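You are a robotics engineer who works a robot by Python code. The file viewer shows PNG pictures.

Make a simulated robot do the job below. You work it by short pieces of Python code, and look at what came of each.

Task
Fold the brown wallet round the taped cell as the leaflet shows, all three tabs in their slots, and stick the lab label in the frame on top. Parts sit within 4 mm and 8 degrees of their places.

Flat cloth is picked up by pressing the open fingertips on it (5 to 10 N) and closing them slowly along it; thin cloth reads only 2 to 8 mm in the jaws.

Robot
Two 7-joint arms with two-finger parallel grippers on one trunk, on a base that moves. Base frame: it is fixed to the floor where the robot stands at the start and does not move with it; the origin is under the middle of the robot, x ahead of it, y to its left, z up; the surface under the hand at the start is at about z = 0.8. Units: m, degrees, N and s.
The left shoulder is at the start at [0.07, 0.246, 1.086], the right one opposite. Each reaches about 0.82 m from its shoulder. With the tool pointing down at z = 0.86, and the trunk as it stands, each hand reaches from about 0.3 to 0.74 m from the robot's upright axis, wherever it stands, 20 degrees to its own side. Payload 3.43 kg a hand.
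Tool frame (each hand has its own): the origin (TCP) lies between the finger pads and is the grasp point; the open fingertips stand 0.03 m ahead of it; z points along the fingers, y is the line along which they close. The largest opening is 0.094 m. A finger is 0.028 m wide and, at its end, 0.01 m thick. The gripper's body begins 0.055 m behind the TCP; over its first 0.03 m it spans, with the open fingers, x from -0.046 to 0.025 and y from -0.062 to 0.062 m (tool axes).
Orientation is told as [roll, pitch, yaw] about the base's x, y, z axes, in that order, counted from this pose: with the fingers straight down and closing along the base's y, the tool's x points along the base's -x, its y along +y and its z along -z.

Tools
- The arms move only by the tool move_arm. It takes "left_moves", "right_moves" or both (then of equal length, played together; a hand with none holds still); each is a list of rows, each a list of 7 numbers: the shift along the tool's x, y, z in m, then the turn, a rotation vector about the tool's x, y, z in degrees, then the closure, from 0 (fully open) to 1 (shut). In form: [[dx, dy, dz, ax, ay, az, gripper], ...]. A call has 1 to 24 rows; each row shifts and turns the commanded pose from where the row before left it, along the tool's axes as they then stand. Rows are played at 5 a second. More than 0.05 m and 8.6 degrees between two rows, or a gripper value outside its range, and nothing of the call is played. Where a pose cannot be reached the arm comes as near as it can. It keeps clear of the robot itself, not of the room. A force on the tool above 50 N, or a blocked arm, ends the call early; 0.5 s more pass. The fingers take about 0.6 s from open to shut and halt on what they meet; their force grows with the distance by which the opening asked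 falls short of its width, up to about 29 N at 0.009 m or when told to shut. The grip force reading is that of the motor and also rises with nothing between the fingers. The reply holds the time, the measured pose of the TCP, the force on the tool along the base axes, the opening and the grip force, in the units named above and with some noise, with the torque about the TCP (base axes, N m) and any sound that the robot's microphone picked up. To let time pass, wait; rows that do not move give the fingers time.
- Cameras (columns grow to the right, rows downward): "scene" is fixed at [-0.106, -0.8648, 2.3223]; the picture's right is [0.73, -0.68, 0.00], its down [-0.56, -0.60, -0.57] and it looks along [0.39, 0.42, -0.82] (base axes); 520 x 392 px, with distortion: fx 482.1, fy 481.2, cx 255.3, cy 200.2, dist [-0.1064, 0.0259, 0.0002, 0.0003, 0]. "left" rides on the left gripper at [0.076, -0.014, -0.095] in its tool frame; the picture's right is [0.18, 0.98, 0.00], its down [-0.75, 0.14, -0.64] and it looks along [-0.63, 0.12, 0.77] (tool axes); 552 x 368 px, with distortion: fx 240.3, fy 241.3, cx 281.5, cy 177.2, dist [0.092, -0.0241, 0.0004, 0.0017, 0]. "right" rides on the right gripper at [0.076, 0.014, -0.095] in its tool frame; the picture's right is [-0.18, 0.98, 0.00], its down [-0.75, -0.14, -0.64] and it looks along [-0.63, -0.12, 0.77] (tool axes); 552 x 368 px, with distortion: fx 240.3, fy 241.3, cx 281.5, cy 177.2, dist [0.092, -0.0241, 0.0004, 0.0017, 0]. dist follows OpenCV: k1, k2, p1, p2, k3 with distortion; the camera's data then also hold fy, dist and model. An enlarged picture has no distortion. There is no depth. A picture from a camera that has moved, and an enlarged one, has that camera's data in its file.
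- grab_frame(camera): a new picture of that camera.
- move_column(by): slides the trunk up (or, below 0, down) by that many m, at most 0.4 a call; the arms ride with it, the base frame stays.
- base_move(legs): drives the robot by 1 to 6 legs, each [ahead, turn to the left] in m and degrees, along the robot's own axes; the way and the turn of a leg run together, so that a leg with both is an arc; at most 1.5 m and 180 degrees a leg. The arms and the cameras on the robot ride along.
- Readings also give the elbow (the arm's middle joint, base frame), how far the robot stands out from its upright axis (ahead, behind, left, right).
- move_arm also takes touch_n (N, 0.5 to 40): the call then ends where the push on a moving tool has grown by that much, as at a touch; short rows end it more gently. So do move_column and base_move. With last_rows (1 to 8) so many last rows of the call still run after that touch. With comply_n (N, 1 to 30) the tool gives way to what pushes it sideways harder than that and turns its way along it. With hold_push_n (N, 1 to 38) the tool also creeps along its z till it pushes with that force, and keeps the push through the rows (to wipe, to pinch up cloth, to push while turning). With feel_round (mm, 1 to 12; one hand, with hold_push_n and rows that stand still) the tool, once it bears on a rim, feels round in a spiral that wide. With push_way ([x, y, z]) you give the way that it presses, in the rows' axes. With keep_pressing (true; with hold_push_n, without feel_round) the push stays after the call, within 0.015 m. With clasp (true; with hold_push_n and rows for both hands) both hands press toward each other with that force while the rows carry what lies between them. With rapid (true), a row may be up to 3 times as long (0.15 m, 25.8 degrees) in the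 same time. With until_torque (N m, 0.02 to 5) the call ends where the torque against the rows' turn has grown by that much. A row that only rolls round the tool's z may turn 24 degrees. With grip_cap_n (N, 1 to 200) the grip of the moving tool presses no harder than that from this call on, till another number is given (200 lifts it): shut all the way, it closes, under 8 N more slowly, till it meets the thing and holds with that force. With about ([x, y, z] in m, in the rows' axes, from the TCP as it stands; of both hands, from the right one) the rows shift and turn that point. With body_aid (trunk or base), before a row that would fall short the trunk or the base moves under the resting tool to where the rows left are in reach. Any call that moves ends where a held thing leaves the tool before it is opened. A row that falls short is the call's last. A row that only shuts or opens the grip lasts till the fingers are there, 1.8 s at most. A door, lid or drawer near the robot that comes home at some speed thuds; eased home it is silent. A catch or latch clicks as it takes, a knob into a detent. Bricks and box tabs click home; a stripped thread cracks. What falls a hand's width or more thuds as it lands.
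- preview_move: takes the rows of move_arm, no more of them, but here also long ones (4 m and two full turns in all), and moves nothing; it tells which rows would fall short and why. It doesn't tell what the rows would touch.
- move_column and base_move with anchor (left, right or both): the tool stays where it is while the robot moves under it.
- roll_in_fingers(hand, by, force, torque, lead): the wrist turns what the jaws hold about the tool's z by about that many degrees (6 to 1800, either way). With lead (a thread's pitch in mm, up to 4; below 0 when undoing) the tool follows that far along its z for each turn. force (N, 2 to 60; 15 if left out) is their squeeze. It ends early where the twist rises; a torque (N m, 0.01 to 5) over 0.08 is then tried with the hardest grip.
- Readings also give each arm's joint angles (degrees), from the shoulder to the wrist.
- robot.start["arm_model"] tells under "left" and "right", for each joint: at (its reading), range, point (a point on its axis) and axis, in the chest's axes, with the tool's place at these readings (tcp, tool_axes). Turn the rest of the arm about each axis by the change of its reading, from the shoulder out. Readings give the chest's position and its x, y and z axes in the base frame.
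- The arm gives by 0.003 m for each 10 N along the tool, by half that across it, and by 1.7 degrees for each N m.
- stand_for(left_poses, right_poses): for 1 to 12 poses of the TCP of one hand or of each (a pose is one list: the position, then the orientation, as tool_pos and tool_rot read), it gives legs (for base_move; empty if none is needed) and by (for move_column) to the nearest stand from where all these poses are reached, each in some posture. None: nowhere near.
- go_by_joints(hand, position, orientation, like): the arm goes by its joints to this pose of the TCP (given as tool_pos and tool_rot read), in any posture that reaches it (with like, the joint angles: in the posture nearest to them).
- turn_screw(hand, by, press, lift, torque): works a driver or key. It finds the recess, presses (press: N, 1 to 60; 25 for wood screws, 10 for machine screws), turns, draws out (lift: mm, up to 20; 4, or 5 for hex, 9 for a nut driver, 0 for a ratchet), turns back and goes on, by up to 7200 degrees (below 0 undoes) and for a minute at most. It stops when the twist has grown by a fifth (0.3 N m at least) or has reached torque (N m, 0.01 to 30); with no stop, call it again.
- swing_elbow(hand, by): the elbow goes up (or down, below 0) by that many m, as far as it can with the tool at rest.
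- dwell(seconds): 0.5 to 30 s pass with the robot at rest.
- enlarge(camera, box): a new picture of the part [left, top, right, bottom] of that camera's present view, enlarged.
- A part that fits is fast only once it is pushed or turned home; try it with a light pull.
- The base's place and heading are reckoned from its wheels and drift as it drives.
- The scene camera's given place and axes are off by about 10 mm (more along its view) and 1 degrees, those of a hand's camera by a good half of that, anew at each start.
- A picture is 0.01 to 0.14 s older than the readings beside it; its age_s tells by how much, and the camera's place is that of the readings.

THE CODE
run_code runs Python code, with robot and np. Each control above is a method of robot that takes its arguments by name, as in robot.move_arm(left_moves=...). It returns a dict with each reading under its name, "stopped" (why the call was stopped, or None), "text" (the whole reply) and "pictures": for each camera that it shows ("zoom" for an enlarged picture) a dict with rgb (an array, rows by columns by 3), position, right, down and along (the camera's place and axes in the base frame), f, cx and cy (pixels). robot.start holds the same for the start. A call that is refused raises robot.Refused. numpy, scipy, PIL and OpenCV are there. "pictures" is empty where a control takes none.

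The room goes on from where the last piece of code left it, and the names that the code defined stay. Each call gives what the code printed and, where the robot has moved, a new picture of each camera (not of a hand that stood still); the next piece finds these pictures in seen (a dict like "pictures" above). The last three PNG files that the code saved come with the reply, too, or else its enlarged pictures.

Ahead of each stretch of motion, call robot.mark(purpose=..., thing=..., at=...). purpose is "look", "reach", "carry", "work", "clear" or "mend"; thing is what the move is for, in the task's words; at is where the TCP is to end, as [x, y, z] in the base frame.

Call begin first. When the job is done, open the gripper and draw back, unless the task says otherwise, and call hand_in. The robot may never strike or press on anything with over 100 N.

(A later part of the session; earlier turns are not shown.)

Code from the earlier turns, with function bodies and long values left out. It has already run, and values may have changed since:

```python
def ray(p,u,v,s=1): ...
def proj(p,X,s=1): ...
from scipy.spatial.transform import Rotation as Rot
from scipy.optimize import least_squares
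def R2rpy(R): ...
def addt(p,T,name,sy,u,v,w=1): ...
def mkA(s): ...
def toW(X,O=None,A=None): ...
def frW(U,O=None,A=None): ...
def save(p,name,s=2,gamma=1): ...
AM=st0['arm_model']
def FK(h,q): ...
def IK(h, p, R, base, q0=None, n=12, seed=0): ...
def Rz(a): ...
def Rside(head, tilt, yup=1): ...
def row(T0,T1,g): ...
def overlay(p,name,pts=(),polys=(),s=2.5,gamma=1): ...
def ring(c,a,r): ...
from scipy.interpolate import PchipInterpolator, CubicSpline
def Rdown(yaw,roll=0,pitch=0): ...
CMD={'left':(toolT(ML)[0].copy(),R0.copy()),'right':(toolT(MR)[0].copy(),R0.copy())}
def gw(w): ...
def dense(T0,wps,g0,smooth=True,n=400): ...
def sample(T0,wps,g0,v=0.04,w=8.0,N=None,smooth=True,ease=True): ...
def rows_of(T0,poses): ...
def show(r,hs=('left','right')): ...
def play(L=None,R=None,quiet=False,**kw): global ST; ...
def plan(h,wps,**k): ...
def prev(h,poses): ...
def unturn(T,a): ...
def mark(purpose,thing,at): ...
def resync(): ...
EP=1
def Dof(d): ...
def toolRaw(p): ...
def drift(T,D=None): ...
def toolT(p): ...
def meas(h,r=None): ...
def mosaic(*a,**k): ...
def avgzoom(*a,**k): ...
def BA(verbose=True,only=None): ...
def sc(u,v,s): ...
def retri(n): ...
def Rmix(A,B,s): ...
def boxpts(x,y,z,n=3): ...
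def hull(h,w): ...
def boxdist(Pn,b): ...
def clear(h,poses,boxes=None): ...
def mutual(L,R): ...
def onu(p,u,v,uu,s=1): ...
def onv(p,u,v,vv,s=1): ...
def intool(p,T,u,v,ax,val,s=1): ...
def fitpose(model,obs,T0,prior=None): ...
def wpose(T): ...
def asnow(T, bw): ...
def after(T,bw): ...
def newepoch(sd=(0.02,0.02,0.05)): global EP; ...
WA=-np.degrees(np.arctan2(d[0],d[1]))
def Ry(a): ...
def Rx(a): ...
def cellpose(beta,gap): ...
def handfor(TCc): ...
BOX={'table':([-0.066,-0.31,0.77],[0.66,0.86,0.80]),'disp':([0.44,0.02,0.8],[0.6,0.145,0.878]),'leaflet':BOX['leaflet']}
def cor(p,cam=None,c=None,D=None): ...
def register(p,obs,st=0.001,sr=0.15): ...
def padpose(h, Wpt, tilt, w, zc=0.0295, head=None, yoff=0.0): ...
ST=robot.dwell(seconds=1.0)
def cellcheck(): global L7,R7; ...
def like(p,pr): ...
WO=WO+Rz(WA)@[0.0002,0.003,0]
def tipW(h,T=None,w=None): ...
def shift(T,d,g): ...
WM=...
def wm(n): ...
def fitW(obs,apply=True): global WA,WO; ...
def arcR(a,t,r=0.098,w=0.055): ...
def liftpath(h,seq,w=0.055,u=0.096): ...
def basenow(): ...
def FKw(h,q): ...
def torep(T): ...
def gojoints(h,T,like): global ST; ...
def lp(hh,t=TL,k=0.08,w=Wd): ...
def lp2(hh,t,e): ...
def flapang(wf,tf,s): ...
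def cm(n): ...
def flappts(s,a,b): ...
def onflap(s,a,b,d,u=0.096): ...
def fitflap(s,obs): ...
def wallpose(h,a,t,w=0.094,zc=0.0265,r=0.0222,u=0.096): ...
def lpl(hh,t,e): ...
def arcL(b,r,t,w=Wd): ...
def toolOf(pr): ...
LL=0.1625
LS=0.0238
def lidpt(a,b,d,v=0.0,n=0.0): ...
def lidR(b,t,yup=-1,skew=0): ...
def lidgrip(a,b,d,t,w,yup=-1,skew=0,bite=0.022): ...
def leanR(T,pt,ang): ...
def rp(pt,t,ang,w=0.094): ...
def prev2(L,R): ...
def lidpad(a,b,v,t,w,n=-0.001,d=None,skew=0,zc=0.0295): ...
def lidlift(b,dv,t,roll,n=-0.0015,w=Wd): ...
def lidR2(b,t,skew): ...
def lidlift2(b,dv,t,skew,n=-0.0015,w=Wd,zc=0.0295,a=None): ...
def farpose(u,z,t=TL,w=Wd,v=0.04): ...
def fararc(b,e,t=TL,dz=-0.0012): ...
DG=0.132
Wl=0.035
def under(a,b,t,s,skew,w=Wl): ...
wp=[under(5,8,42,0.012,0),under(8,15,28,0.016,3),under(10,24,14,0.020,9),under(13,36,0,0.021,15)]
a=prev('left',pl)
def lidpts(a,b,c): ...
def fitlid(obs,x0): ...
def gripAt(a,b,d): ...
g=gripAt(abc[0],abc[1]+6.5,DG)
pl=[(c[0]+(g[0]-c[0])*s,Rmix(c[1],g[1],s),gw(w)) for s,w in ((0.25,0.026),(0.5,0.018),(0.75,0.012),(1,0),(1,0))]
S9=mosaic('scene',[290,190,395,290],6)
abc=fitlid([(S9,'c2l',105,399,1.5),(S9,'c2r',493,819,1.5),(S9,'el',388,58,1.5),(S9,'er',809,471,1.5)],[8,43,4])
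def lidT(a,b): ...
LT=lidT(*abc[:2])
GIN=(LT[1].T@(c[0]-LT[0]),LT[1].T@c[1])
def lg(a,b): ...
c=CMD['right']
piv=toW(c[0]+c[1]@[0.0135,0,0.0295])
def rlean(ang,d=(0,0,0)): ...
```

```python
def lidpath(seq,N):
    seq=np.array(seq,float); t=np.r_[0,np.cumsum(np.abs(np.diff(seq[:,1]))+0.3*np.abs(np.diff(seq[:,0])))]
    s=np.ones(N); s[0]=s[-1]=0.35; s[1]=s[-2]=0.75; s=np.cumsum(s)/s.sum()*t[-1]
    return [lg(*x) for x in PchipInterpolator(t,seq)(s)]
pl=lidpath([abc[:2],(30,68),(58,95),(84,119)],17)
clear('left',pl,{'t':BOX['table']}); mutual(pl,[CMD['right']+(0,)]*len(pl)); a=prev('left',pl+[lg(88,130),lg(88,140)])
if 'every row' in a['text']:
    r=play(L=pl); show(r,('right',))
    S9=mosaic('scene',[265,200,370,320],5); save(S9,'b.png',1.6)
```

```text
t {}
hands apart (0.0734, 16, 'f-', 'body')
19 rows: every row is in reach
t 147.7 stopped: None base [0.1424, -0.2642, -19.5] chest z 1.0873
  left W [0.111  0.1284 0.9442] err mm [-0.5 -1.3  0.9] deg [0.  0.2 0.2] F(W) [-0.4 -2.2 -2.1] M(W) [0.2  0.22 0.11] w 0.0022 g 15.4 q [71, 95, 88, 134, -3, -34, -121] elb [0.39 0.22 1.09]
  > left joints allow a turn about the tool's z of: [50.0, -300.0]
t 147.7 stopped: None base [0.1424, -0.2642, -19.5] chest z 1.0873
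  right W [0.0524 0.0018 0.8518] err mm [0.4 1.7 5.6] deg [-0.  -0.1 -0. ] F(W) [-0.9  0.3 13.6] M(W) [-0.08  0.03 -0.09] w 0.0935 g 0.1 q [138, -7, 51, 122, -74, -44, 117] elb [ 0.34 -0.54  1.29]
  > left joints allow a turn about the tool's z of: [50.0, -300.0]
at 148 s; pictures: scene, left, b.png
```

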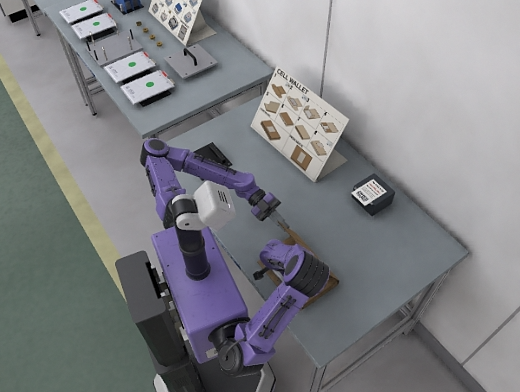

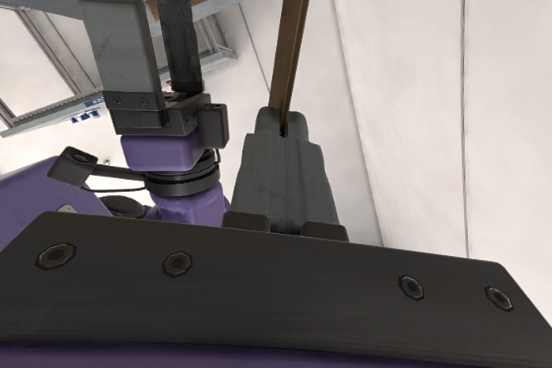

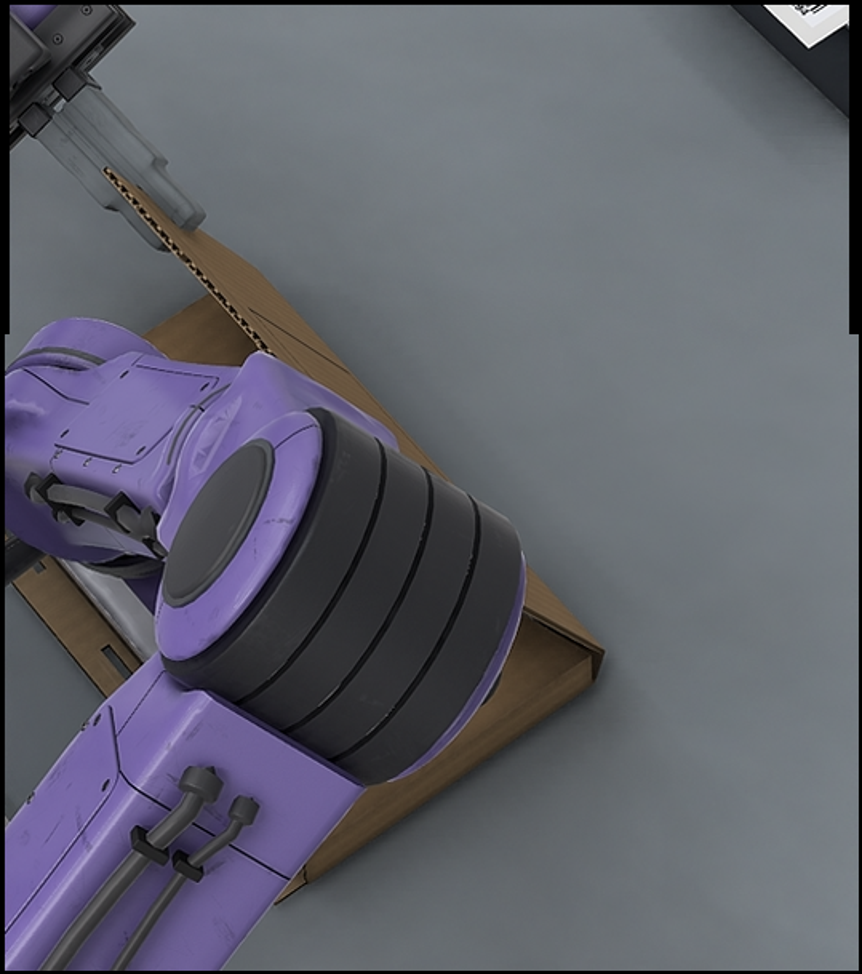

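```python
def lidclear(poses,abs_,cs=None,h='right'):
    out=[]
    for i,(p,ab) in enumerate(zip(poses,abs_)):
        d=lidpts(ab[0],ab[1],5 if cs is None else cs[i]); A=d['c2l'][[0,2]];B=d['c3l'][[0,2]];C=B+(d['el'][[0,2]]-B)*1.15
        seg=np.vstack([np.linspace(A,B,80),np.linspace(B,C,15)])
        from scipy.spatial.distance import cdist
        out.append(min((round(float(cdist(toW(p[0]+v@p[1].T)[:,[0,2]],seg).min())*1000),k) for k,v in hull(h,0.094*(1-p[2])).items()))
    print(out)
N=9; s=np.ones(N); s[0]=s[-1]=0.4; s=np.cumsum(s)/s.sum()
abs_=[(84+4*x,119+19*x) for x in s]
pl=[lg(*x) for x in abs_]
pr=[rlean(20+23*min(1,x*1.1),(-0.002*x,0,0.007*min(1,(i+1)/3))) for i,x in enumerate(s)]
lidclear(pr,abs_); clear('right',pr,{'t':BOX['table']}); clear('left',pl,{'t':BOX['table']})
if prev2(pl,pr):
    r=play(L=pl,R=pr)
    R7=mosaic('right',[0,0,552,250],2); save(R7,'c.png',1.1,0.7)
```

```text
[(35, 'motor'), (33, 'motor'), (32, 'motor'), (33, 'motor'), (31, 'motor'), (29, 'motor'), (27, 'motor'), (24, 'motor'), (21, 'motor')]
t {'f+': (15.6, 0), 'f-': (15.6, 0)}
t {}
9 rows: every row is in reach
t 150.4 stopped: None base [0.1424, -0.2641, -19.5] chest z 1.087
  left W [0.076  0.129  0.9145] err mm [ 0.5 -0.8 -0.8] deg [ 0.2 -0.   0. ] F(W) [-1.1 -0.7  0.8] M(W) [ 0.03 -0.04  0.16] w 0.0022 g 15.3 q [69, 99, 78, 140, 11, -29, -166] elb [0.37 0.22 1.09]
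  right W [0.037  0.0005 0.8517] err mm [-0.3  0.5  0. ] deg [0.1 0.1 0. ] F(W) [-0.3 -1.6  0.5] M(W) [0.04 0.01 0.02] w 0.0937 g 0.1 q [138, -14, 54, 132, -103, -65, 164] elb [ 0.35 -0.5   1.28]
  > left joints allow a turn about the tool's z of: [70.0, -360.0]
  > right joints allow a turn about the tool's z of: [10.0, -10.0]
at 150 s; pictures: scene, right, left, c.png
```

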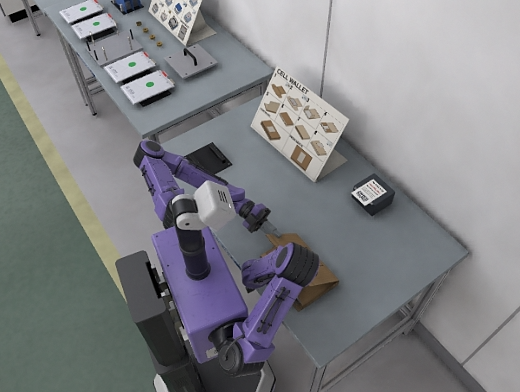

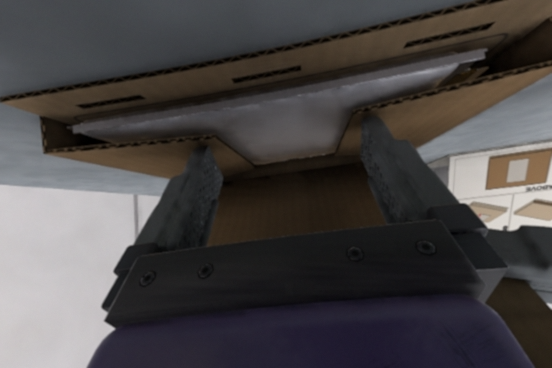

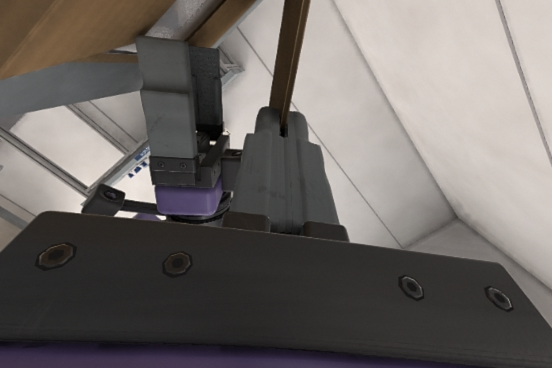

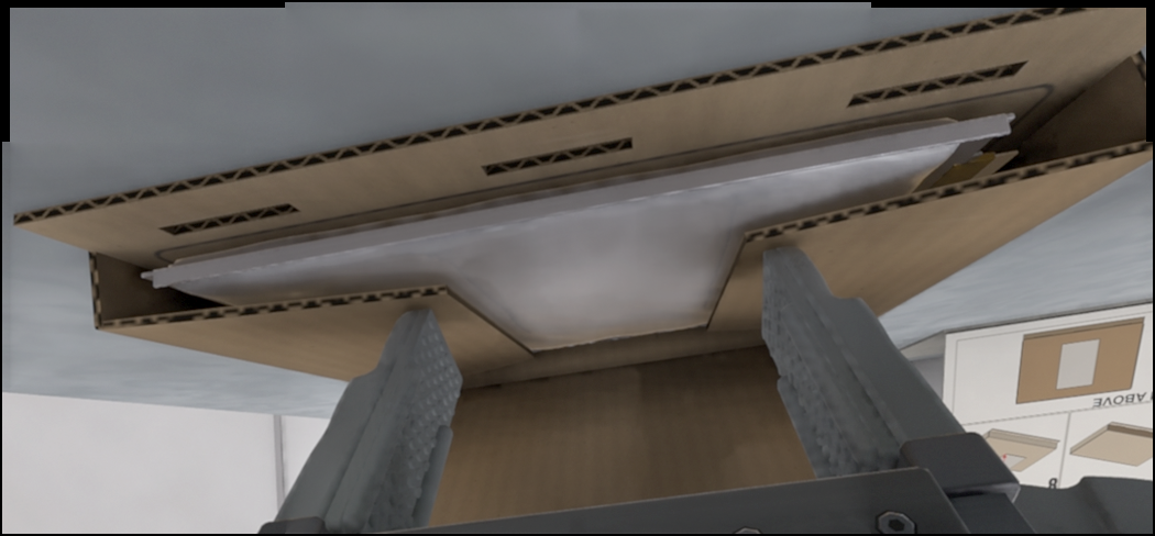

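```python
import inspect
ps=robot.grab_frame(camera='scene')['pictures']['scene']
pl=robot.grab_frame(camera='left')['pictures']['left']
pr=robot.grab_frame(camera='right')['pictures']['right']
save(ps,'s.png',2);save(pl,'l.png',2,0.8);save(pr,'r.png',2,0.8)
print(ST['text']); print(WO,WA,BOX)
```

```text
clock: 150.4
left_tool_pos: [0.5356, -0.2248, 0.9145]
left_tool_rot: [77.1, -39.3, -168.5]
left_contact_force: [-1.2, -0.5, 0.8]
left_torque: [0.02, -0.04, 0.16]
left_gripper_width: 0.0022
left_grasp_force: 15.3
left_joint angles: [69.4, 99.0, 78.3, 139.6, 11.0, -28.9, -166.2]
left_elbow: [0.3711, 0.2219, 1.0852]
right_tool_pos: [0.4787, -0.3464, 0.8517]
right_tool_rot: [-0.3, -42.9, -7.3]
right_contact_force: [-0.5, -1.5, 0.5]
right_torque: [0.04, 0.0, 0.02]
right_gripper_width: 0.0937
right_grasp_force: 0.1
right_joint angles: [137.9, -13.5, 54.2, 132.2, -103.3, -65.3, 163.6]
right_elbow: [0.3454, -0.4992, 1.2806]
left joints allow a turn about the tool's z of: [70.0, -360.0]
right joints allow a turn about the tool's z of: [10.0, -10.0]
trunk travel left (down, up): [-0.667, 0.173]
robot x, y, heading: [0.1424, -0.2641, -19.5]
stands out: [0.386, 0.272, 0.605, 0.312]
chest position: [0.1422, -0.2651, 1.087]
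chest axes: [[0.9432, -0.3322, 0.0002], [0.3322, 0.9432, -0.0001], [-0.0002, 0.0001, 1.0]]
[ 0.4485 -0.3427  0.8033] -7.7441589256443155 {'table': ([-0.066, -0.31, 0.77], [0.66, 0.86, 0.8]), 'disp': ([0.44, 0.02, 0.8], [0.6, 0.145, 0.878]), 'leaflet': ([0.39, 0.28, 0.8], [0.6, 0.71, 1.1])}
at 150 s; pictures: s.png, l.png, r.png
```

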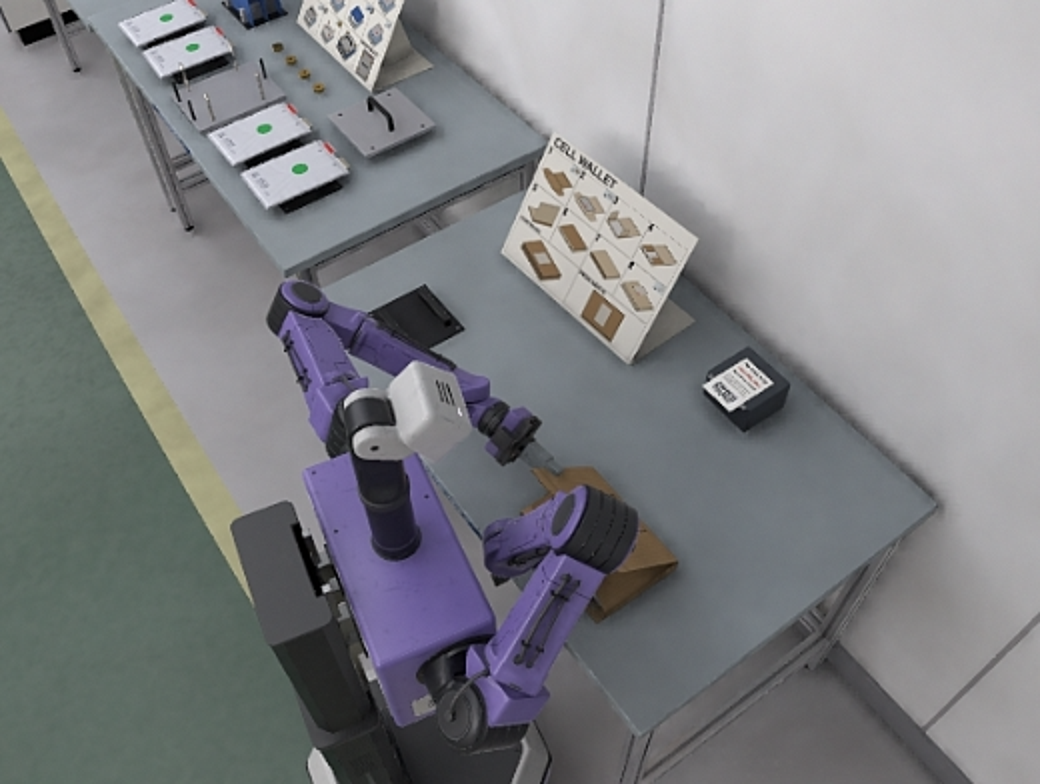

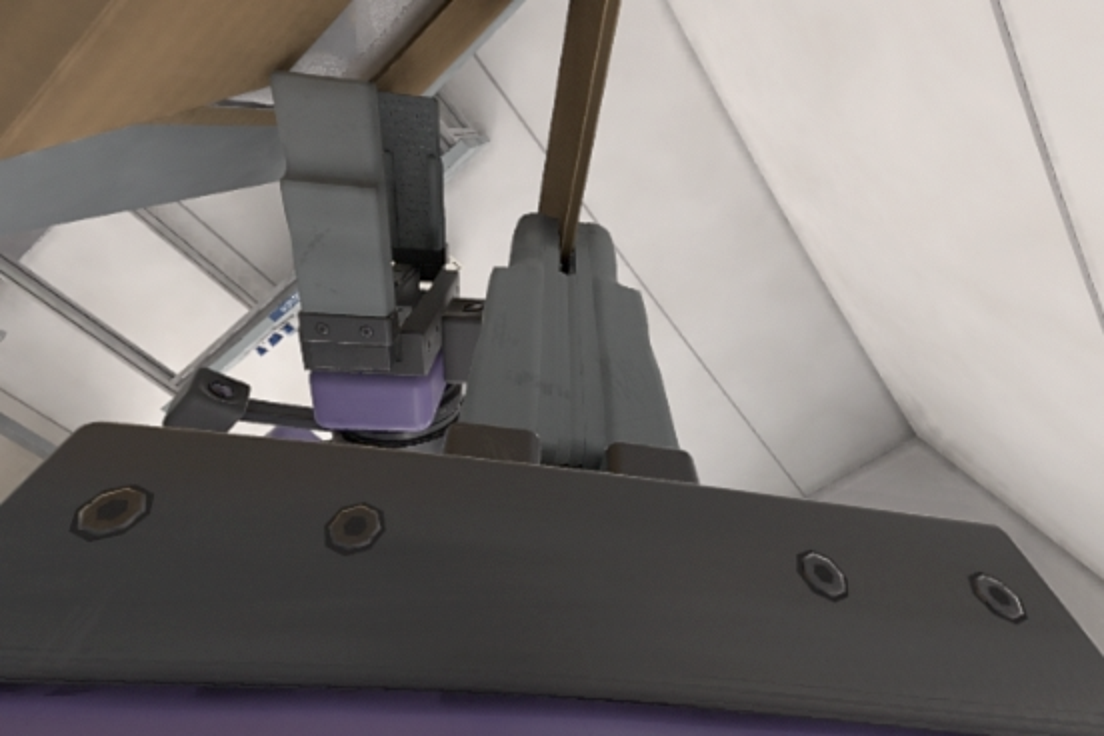

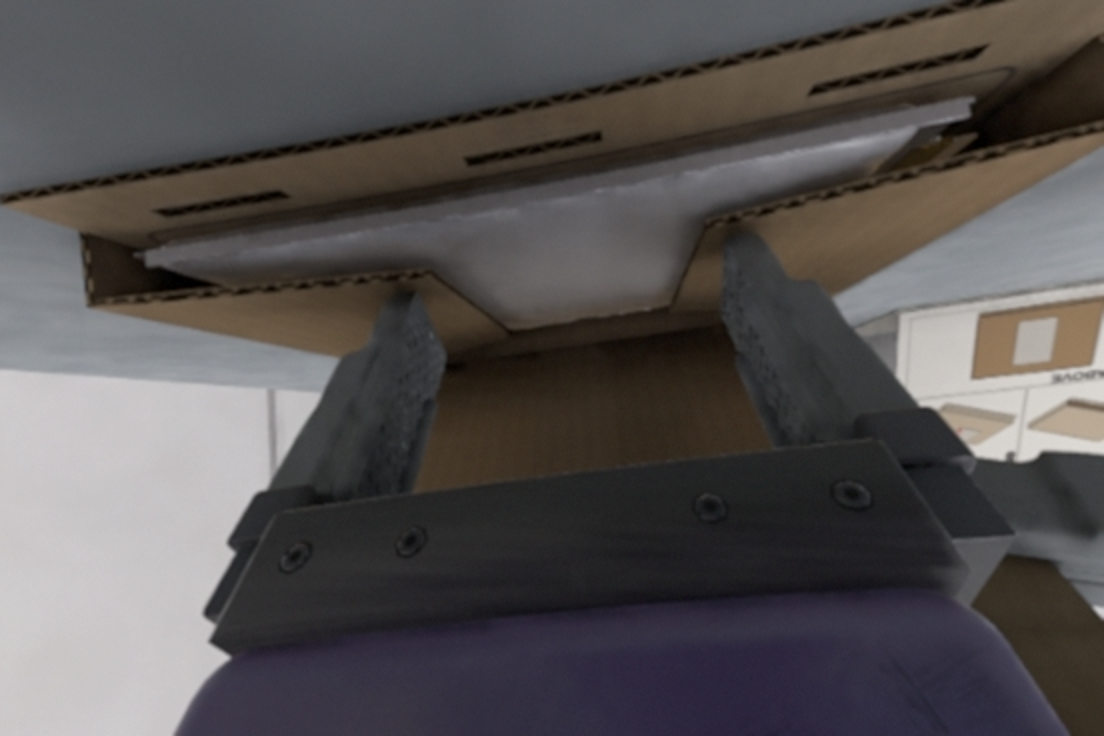

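```python
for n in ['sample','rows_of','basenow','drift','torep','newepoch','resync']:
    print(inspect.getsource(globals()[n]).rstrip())
print(np.array(AM['right']['range']).T,np.array(AM['left']['range']).T)
def strad(pt,lam,w,yup,head=0):
    # right hand leaning lam toward the robot, closing in the u-z plane; near finger's inner tip edge on pt
    R=Rside(WA+head,90-lam,yup); return (frW(pt)-R@[0,-yup*w/2,0.03],R,gw(w))
for yup in (1,-1):
    print('yup',yup,'x tool in W',(Rz(-WA)@Rside(WA,60,yup))[:,0].round(2))
    for pt,lam in (((0.035,0.06,0.965),20),((0.057,0.06,0.92),25),((0.043,0.06,0.925),10),((0.012,0.06,0.812),35),((0.012,0.06,0.812),45)):
        T=strad(pt,lam,0.022,yup); s=IK('right',T[0],T[1],basenow(),ST['right_joint angles'],8)
        print(pt,lam,[(o[0],o[1].astype(int).tolist()) for o in s[:3]])
```

```text
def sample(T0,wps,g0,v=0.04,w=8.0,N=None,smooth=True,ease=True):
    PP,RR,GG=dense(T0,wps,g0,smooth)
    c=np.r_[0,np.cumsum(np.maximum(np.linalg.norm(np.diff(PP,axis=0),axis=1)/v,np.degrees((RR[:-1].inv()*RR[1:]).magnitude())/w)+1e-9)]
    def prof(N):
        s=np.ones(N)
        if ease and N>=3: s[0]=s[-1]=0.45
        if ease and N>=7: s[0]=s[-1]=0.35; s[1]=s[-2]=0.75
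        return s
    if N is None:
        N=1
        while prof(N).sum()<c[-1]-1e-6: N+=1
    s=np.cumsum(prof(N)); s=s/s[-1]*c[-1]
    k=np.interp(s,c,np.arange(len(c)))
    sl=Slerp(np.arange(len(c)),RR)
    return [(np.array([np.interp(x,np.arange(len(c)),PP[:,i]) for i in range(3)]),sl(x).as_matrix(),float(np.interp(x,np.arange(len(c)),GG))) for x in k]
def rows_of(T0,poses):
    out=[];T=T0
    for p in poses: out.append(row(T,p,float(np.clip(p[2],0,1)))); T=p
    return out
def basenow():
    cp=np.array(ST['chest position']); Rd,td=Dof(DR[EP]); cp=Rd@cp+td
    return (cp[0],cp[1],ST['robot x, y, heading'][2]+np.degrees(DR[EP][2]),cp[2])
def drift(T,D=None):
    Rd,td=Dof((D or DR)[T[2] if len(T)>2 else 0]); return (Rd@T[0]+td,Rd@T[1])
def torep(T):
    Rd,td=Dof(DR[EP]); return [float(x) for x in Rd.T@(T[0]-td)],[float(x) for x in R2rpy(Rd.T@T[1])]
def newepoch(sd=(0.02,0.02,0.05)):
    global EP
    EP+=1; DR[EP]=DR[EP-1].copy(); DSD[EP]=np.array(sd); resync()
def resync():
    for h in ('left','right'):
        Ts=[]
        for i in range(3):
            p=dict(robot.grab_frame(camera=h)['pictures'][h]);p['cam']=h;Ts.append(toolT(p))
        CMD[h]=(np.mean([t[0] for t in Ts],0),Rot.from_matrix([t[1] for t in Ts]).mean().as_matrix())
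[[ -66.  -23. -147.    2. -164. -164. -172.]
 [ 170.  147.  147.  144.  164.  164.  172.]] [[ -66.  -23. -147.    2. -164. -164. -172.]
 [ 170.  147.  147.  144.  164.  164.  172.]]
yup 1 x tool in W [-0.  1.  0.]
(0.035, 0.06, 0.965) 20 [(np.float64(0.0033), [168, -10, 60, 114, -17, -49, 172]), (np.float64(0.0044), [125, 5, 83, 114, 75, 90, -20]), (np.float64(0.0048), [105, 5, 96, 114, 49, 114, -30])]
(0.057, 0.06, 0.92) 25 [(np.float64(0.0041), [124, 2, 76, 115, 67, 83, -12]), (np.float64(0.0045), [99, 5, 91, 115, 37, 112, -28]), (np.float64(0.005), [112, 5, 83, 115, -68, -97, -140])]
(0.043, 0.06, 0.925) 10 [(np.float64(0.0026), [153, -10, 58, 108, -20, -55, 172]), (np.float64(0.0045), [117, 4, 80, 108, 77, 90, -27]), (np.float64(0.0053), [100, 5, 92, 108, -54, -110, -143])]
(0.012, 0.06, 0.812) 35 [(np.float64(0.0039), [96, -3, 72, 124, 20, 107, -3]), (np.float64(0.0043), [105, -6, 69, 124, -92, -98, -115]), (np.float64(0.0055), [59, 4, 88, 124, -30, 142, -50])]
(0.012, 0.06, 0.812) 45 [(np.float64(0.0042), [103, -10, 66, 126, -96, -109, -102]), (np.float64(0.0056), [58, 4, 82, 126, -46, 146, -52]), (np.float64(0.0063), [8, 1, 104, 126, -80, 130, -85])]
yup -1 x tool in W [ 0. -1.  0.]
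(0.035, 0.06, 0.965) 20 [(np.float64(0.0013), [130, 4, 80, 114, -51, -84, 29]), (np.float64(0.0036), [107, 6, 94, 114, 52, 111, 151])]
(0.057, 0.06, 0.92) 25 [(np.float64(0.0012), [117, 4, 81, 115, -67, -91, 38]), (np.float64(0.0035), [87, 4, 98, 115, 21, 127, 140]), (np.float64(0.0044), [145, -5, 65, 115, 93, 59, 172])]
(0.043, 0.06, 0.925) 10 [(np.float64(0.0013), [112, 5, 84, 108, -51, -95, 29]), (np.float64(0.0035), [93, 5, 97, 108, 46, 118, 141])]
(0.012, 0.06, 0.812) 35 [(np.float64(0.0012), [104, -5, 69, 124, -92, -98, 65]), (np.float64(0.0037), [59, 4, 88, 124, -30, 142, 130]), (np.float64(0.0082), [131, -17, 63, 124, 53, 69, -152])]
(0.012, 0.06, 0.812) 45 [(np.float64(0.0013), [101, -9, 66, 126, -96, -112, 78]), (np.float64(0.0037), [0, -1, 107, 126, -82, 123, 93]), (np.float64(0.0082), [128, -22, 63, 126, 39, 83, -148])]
at 150 s; pictures: none, as the robot has not moved
```

```python
def tipc(pt,lam,roll,w):
    R=Rside(WA,90-lam,-1)@Rz(90-roll); return (frW(pt)-R@[0,0,0.03],R,gw(w))
print(toW(CMD['right'][0]+CMD['right'][1]@[0,0,0.03]), np.degrees(Rot.from_matrix(tipc((0,0,0),43,0,0.094)[1].T@CMD['right'][1]).as_rotvec()))
WS=0.022; VS=0.06
wps=[tipc((0.036,0.0005,0.846),40,0,0.094),tipc((0.004,0.012,0.875),32,22,0.075),tipc((-0.004,0.035,0.935),25,60,0.035),strad((0.024,VS,0.985),20,WS,-1)]
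R_=plan('right',wps,v=0.022,w=7.5)
prev('right',R_)
lidclear(R_,[(88,138)]*len(R_)); Lc=[CMD['left']+(1.0,)]*len(R_); mutual(Lc,R_); clear('right',R_)
print([toW(p[0]+p[1]@[0,0,0.03]).round(3).tolist() for p in R_])
```

```text
[0.0578 0.0002 0.8297] [-0.2555 -0.     -0.702 ]
16 rows: every row is in reach
[(22, 'motor'), (21, 'motor'), (24, 'motor'), (31, 'motor'), (36, 'motor'), (32, 'f-'), (25, 'f-'), (16, 'f-'), (13, 'f-'), (13, 'f-'), (11, 'f-'), (12, 'f-'), (18, 'f-'), (26, 'f-'), (32, 'f+'), (34, 'f+')]
hands apart (0.06, 0, 'f-', 'f+')
table {'f+': (24.5, 0), 'f-': (24.9, 0)}
disp {}
leaflet {}
[[0.052, 0.0, 0.834], [0.039, 0.0, 0.844], [0.024, 0.003, 0.856], [0.013, 0.006, 0.864], [0.006, 0.01, 0.871], [0.003, 0.014, 0.881], [0.001, 0.019, 0.891], [-0.0, 0.023, 0.902], [-0.002, 0.027, 0.913], [-0.003, 0.031, 0.925], [-0.004, 0.036, 0.937], [-0.001, 0.041, 0.949], [0.008, 0.047, 0.961], [0.019, 0.053, 0.974], [0.03, 0.058, 0.984], [0.034, 0.06, 0.989]]
at 150 s; pictures: scene
```

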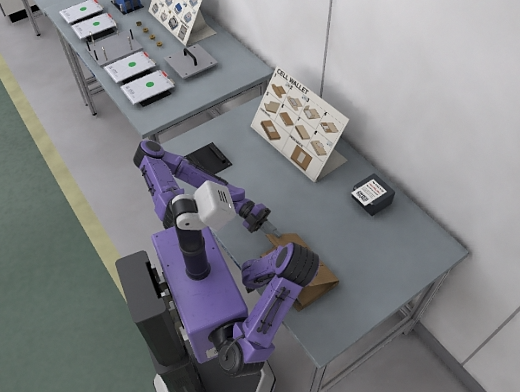

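```python
VS=0.05
wps=[tipc((0.036,0.0005,0.846),40,0,0.094),tipc((0.004,0.012,0.875),32,22,0.05),tipc((-0.002,0.03,0.935),25,62,WS),strad((0.027,VS,0.974),20,WS,-1)]
R_=plan('right',wps,v=0.022,w=7.5)
r=prev('right',R_); lidclear(R_,[(88,138)]*len(R_))
if 'every row' in r['text']:
    mark('reach','front strip of the wallet',R_[-1][0]); r=play(R=R_); show(r,('left',))
    pr=robot.grab_frame(camera='right')['pictures']['right']; pr=dict(pr,cam='right',ep=EP)
    pl=robot.grab_frame(camera='left')['pictures']['left']; pl=dict(pl,cam='left',ep=EP)
    d=lidpts(88,138,5)
    overlay(pr,'r.png',polys=[[frW(d[k]) for k in ('c3l','el')]+[frW((d['el']*0.55+d['er']*0.45))]+[frW((d['c3l']*0.55+d['c3r']*0.45))]],s=2,gamma=0.8); save(pl,'l.png',2,0.8)
    z=robot.enlarge(camera='scene',box=[240,200,360,320])['pictures']['zoom']; save(z,'z.png',1.5)
```

```text
16 rows: every row is in reach
[(22, 'motor'), (21, 'motor'), (24, 'motor'), (31, 'motor'), (36, 'motor'), (36, 'f-'), (30, 'f-'), (21, 'f-'), (17, 'f-'), (17, 'f-'), (15, 'f-'), (11, 'f-'), (12, 'f-'), (17, 'f-'), (21, 'f+'), (23, 'f+')]
t 154.0 stopped: None base [0.1424, -0.2641, -19.5] chest z 1.0877
  right W [0.0287 0.0493 1.0074] err mm [ 1.6 -0.9  1.4] deg [0.1 0.2 0.1] F(W) [-0.3 -0.8  0.1] M(W) [ 0.   -0.01  0.02] w 0.0224 g 0.0 q [128, 8, 83, 116, -50, -88, 32] elb [ 0.34 -0.61  1.26]
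  > right joints allow a turn about the tool's z of: [180.0, -240.0]
t 154.0 stopped: None base [0.1424, -0.2641, -19.5] chest z 1.0877
  left W [0.0765 0.1291 0.9144] err mm [ 1.  -0.8 -0.9] deg [ 0.  -0.2 -0.1] F(W) [ 0.1 -0.4 -0.3] M(W) [-0.08 -0.02 -0.01] w 0.0022 g 14.7 q [70, 99, 78, 139, 11, -29, -167] elb [0.37 0.22 1.09]
  > right joints allow a turn about the tool's z of: [180.0, -240.0]
at 154 s; pictures: scene, right, r.png, l.png, z.png
```

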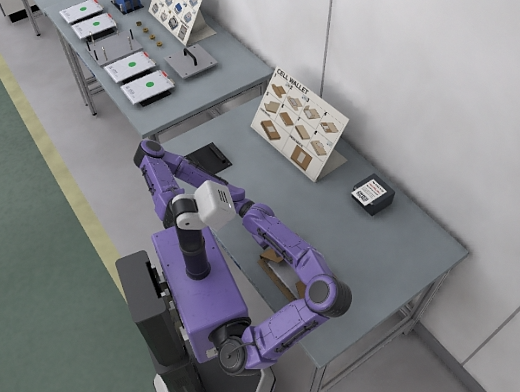

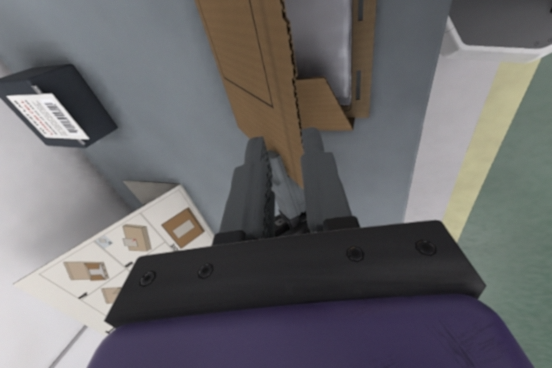

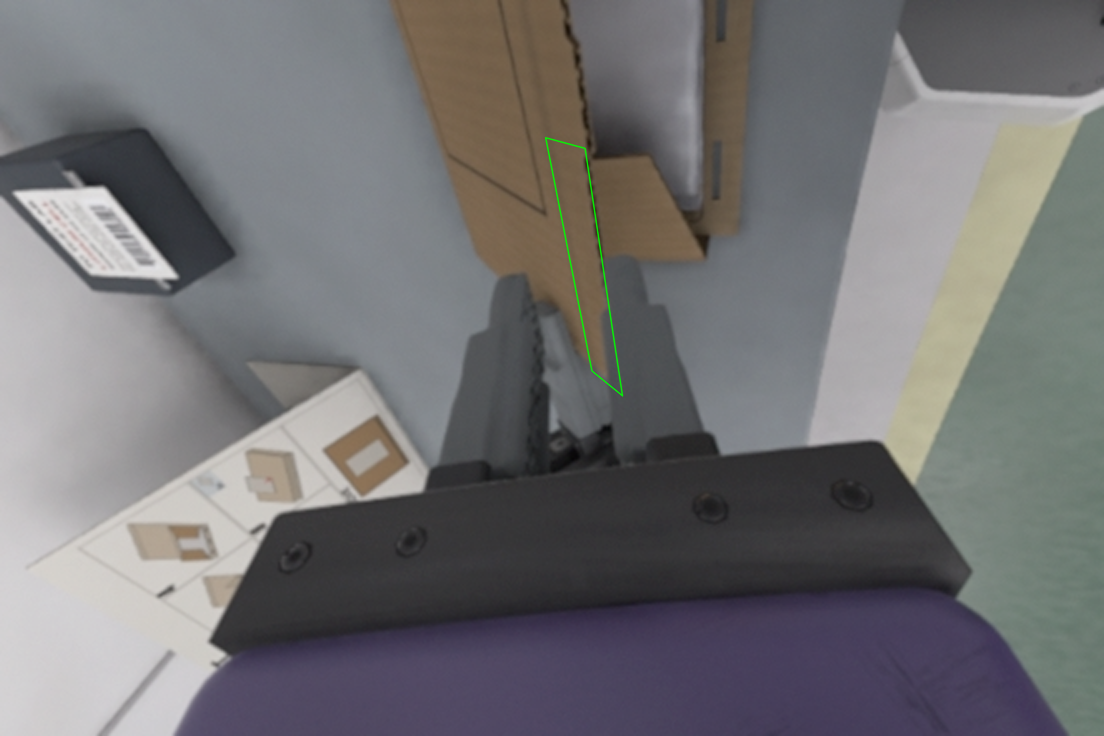

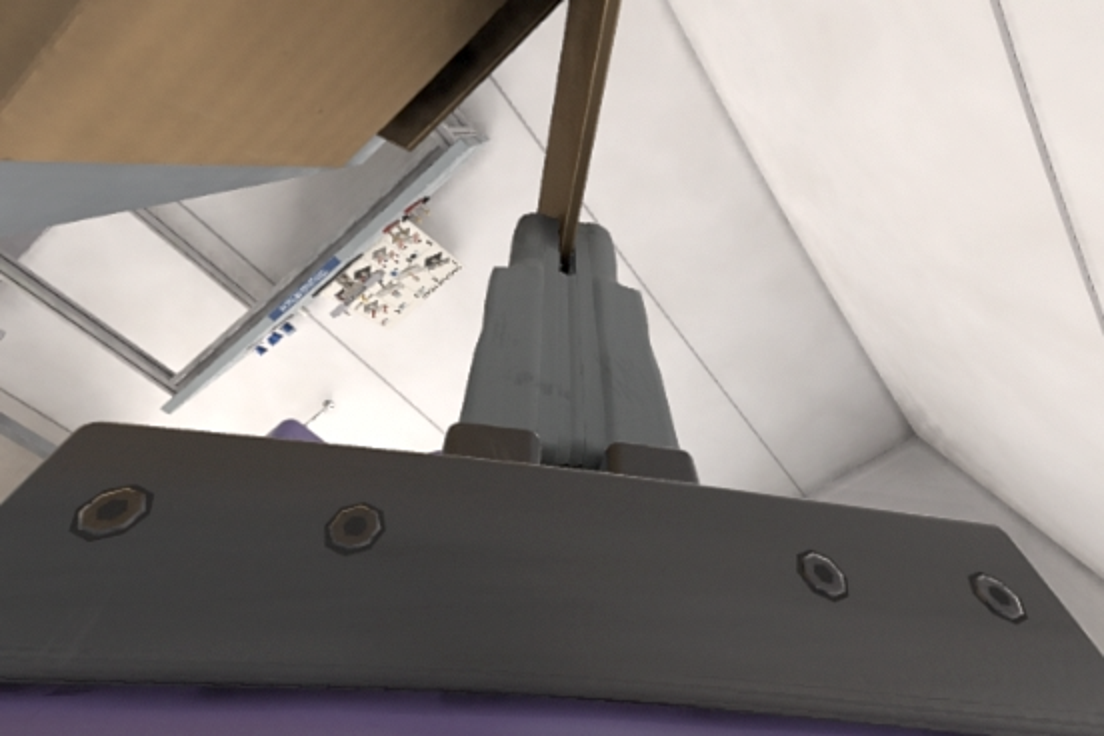

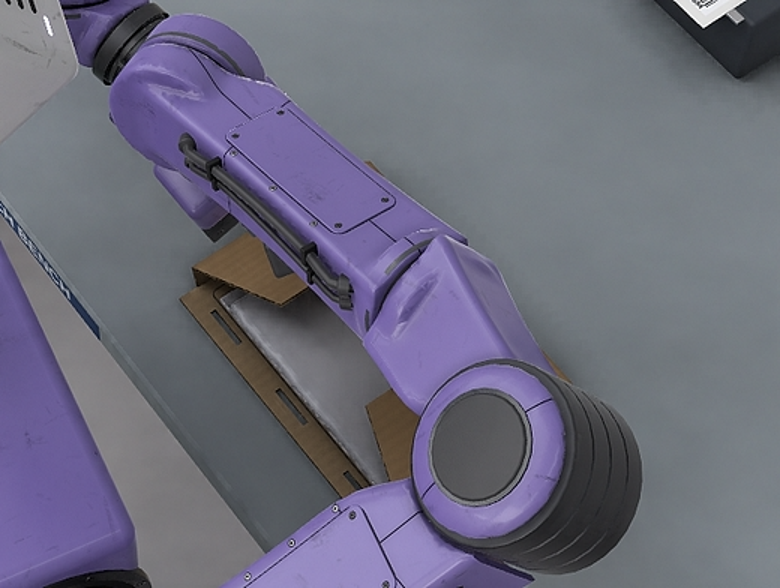

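```python
m1=avgzoom('right',[200,0,400,150],4)
print(m1['rgb'].shape)
def stripov(p,a,b,c,name,s=2,gamma=0.7,v0=-0.03,v1=0.1205,extra=()):
    e=np.array([np.cos(np.radians(b+c)),0,np.sin(np.radians(b+c))])
    A=lidpt(a,b,LL,v0);B=lidpt(a,b,LL,v1)
    overlay(p,name,pts=[frW(x) for x in list(np.linspace(A,B,12))+list(np.linspace(A,B,12)+LS*e)+list(np.linspace(lidpt(a,b,0,v0),lidpt(a,b,0,v1),8))]+[wm(k) for k in WM]+[frW(x) for x in extra],s=s,gamma=gamma)
stripov(m1,88,138,5,'a.png',2)
save(m1,'b.png',2,0.7)
```

```text
(372, 552, 3)
at 154 s; pictures: a.png, b.png
```

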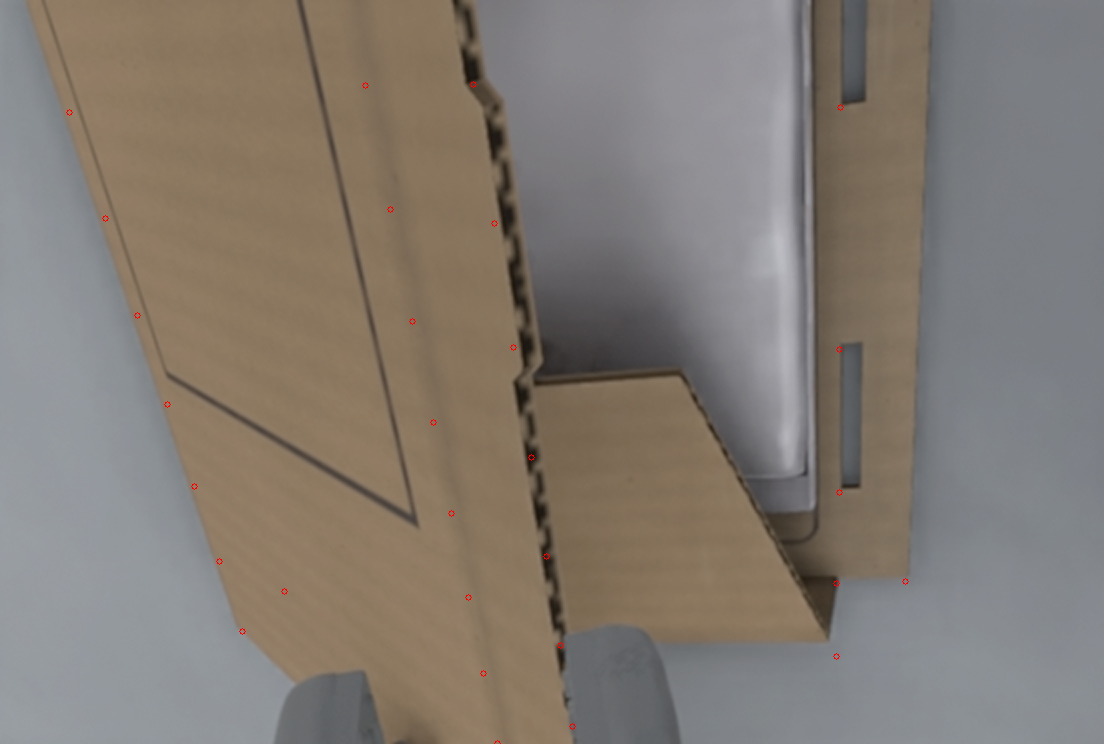

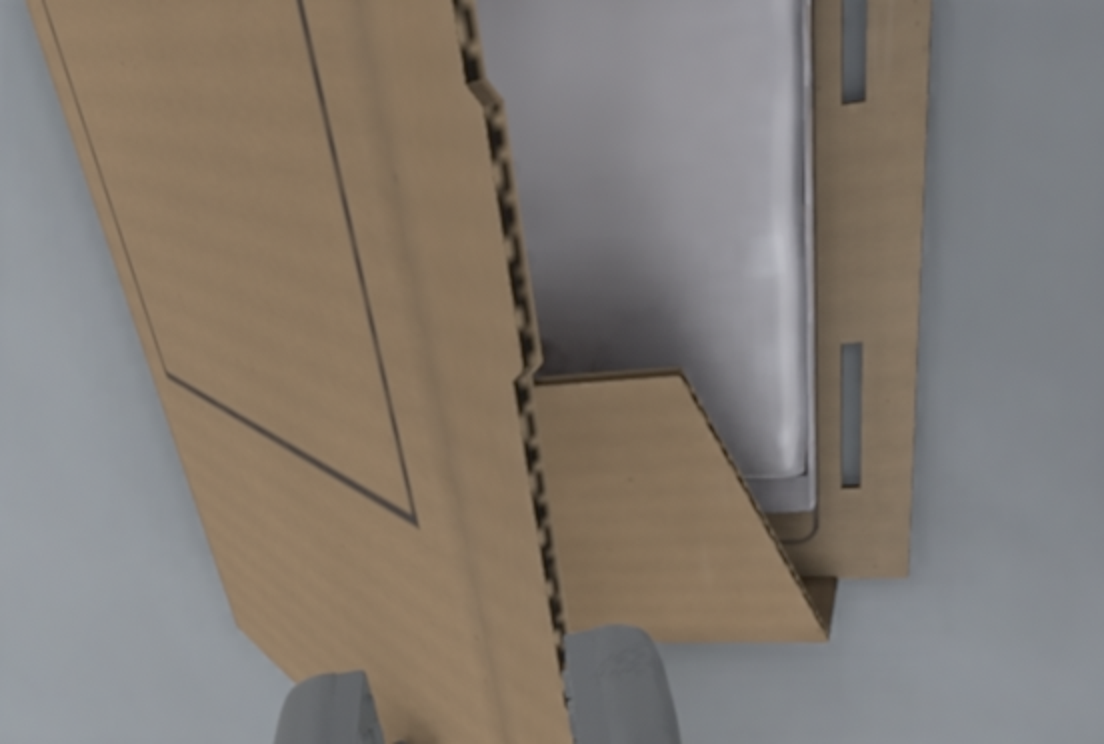

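```python
def onlid(p,u,v,a,b,s=1,n=-0.00115):
    o,d=ray(cor(p),u,v,s); o=toW(o); d=Rz(-WA)@d; P=lidpt(a,b,0,0,n); e=np.array([np.cos(np.radians(b)),0,np.sin(np.radians(b))]); nn=np.array([-e[2],0,e[0]])
    X=o+d*((P-o)@nn)/(d@nn); return np.array([(X-P)@e,X[1]])
print('frame',onlid(m1,417,525,88,138,2),onlid(m1,166,374,88,138,2),onlid(m1,301,0,88,138,2),'crease',onlid(m1,366,50,88,138,2),onlid(m1,484,640,88,138,2))
def ev(t): return np.array([np.cos(np.radians(t)),0,np.sin(np.radians(t))])
def onstrip(a,b,th,r,v=None): return lidpt(a,b,LL,VS if v is None else v)+r*ev(th)+0.00115*ev(th-90)
wps=[strad(onstrip(88,138,135,0.023),20,WS,-1)]+[strad(onstrip(88,138,th,r),lam,WS,-1) for th,r,lam in ((160,0.0168,19),(185,0.0165,18),(210,0.017,17),(232,0.0175,16),(252,0.0175,15.5),(272,0.0175,15))]
R_=plan('right',wps,v=0.006,w=5)
r=prev('right',R_); mutual([CMD['left']+(1.0,)]*len(R_),R_)
if 'every row' in r['text']:
    mark('work','front strip of the wallet',R_[-1][0]); r=play(R=R_); show(r,('left',))
    m2=avgzoom('right',[180,0,420,200],3); stripov(m2,88,138,132,'a.png',2)
    pl=dict(robot.grab_frame(camera='left')['pictures']['left'],cam='left',ep=EP); save(pl,'l.png',2,0.8)
```

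```text
frame [0.1511 0.0433] [0.0152 0.0453] [ 0.1511 -0.0254] crease [ 0.1675 -0.0201] [0.1679 0.0571]
14 rows: every row is in reach
hands apart (0.0331, 12, 'f+', 'f-')
t 157.2 stopped: None base [0.1424, -0.2642, -19.5] chest z 1.0876
  right W [0.057  0.0498 0.9489] err mm [-1.2 -0.1 -1.3] deg [-0.2  0.2  0.2] F(W) [-3.4  1.  -0.4] M(W) [-0.    0.11  0.  ] w 0.0228 g 1.6 q [119, 5, 78, 111, -56, -86, 27] elb [ 0.37 -0.61  1.22]
  > right joints allow a turn about the tool's z of: [190.0, -230.0]
t 157.2 stopped: None base [0.1424, -0.2642, -19.5] chest z 1.0876
  left W [0.0777 0.1281 0.9138] err mm [ 2.1 -1.9 -1.5] deg [ 0.1 -0.2  0.3] F(W) [ 3.4 -1.  -0.2] M(W) [0.04 0.01 0.09] w 0.0022 g 15.2 q [70, 99, 78, 139, 12, -29, -167] elb [0.37 0.22 1.09]
  > right joints allow a turn about the tool's z of: [190.0, -230.0]
at 157 s; pictures: scene, right, a.png, l.png
```

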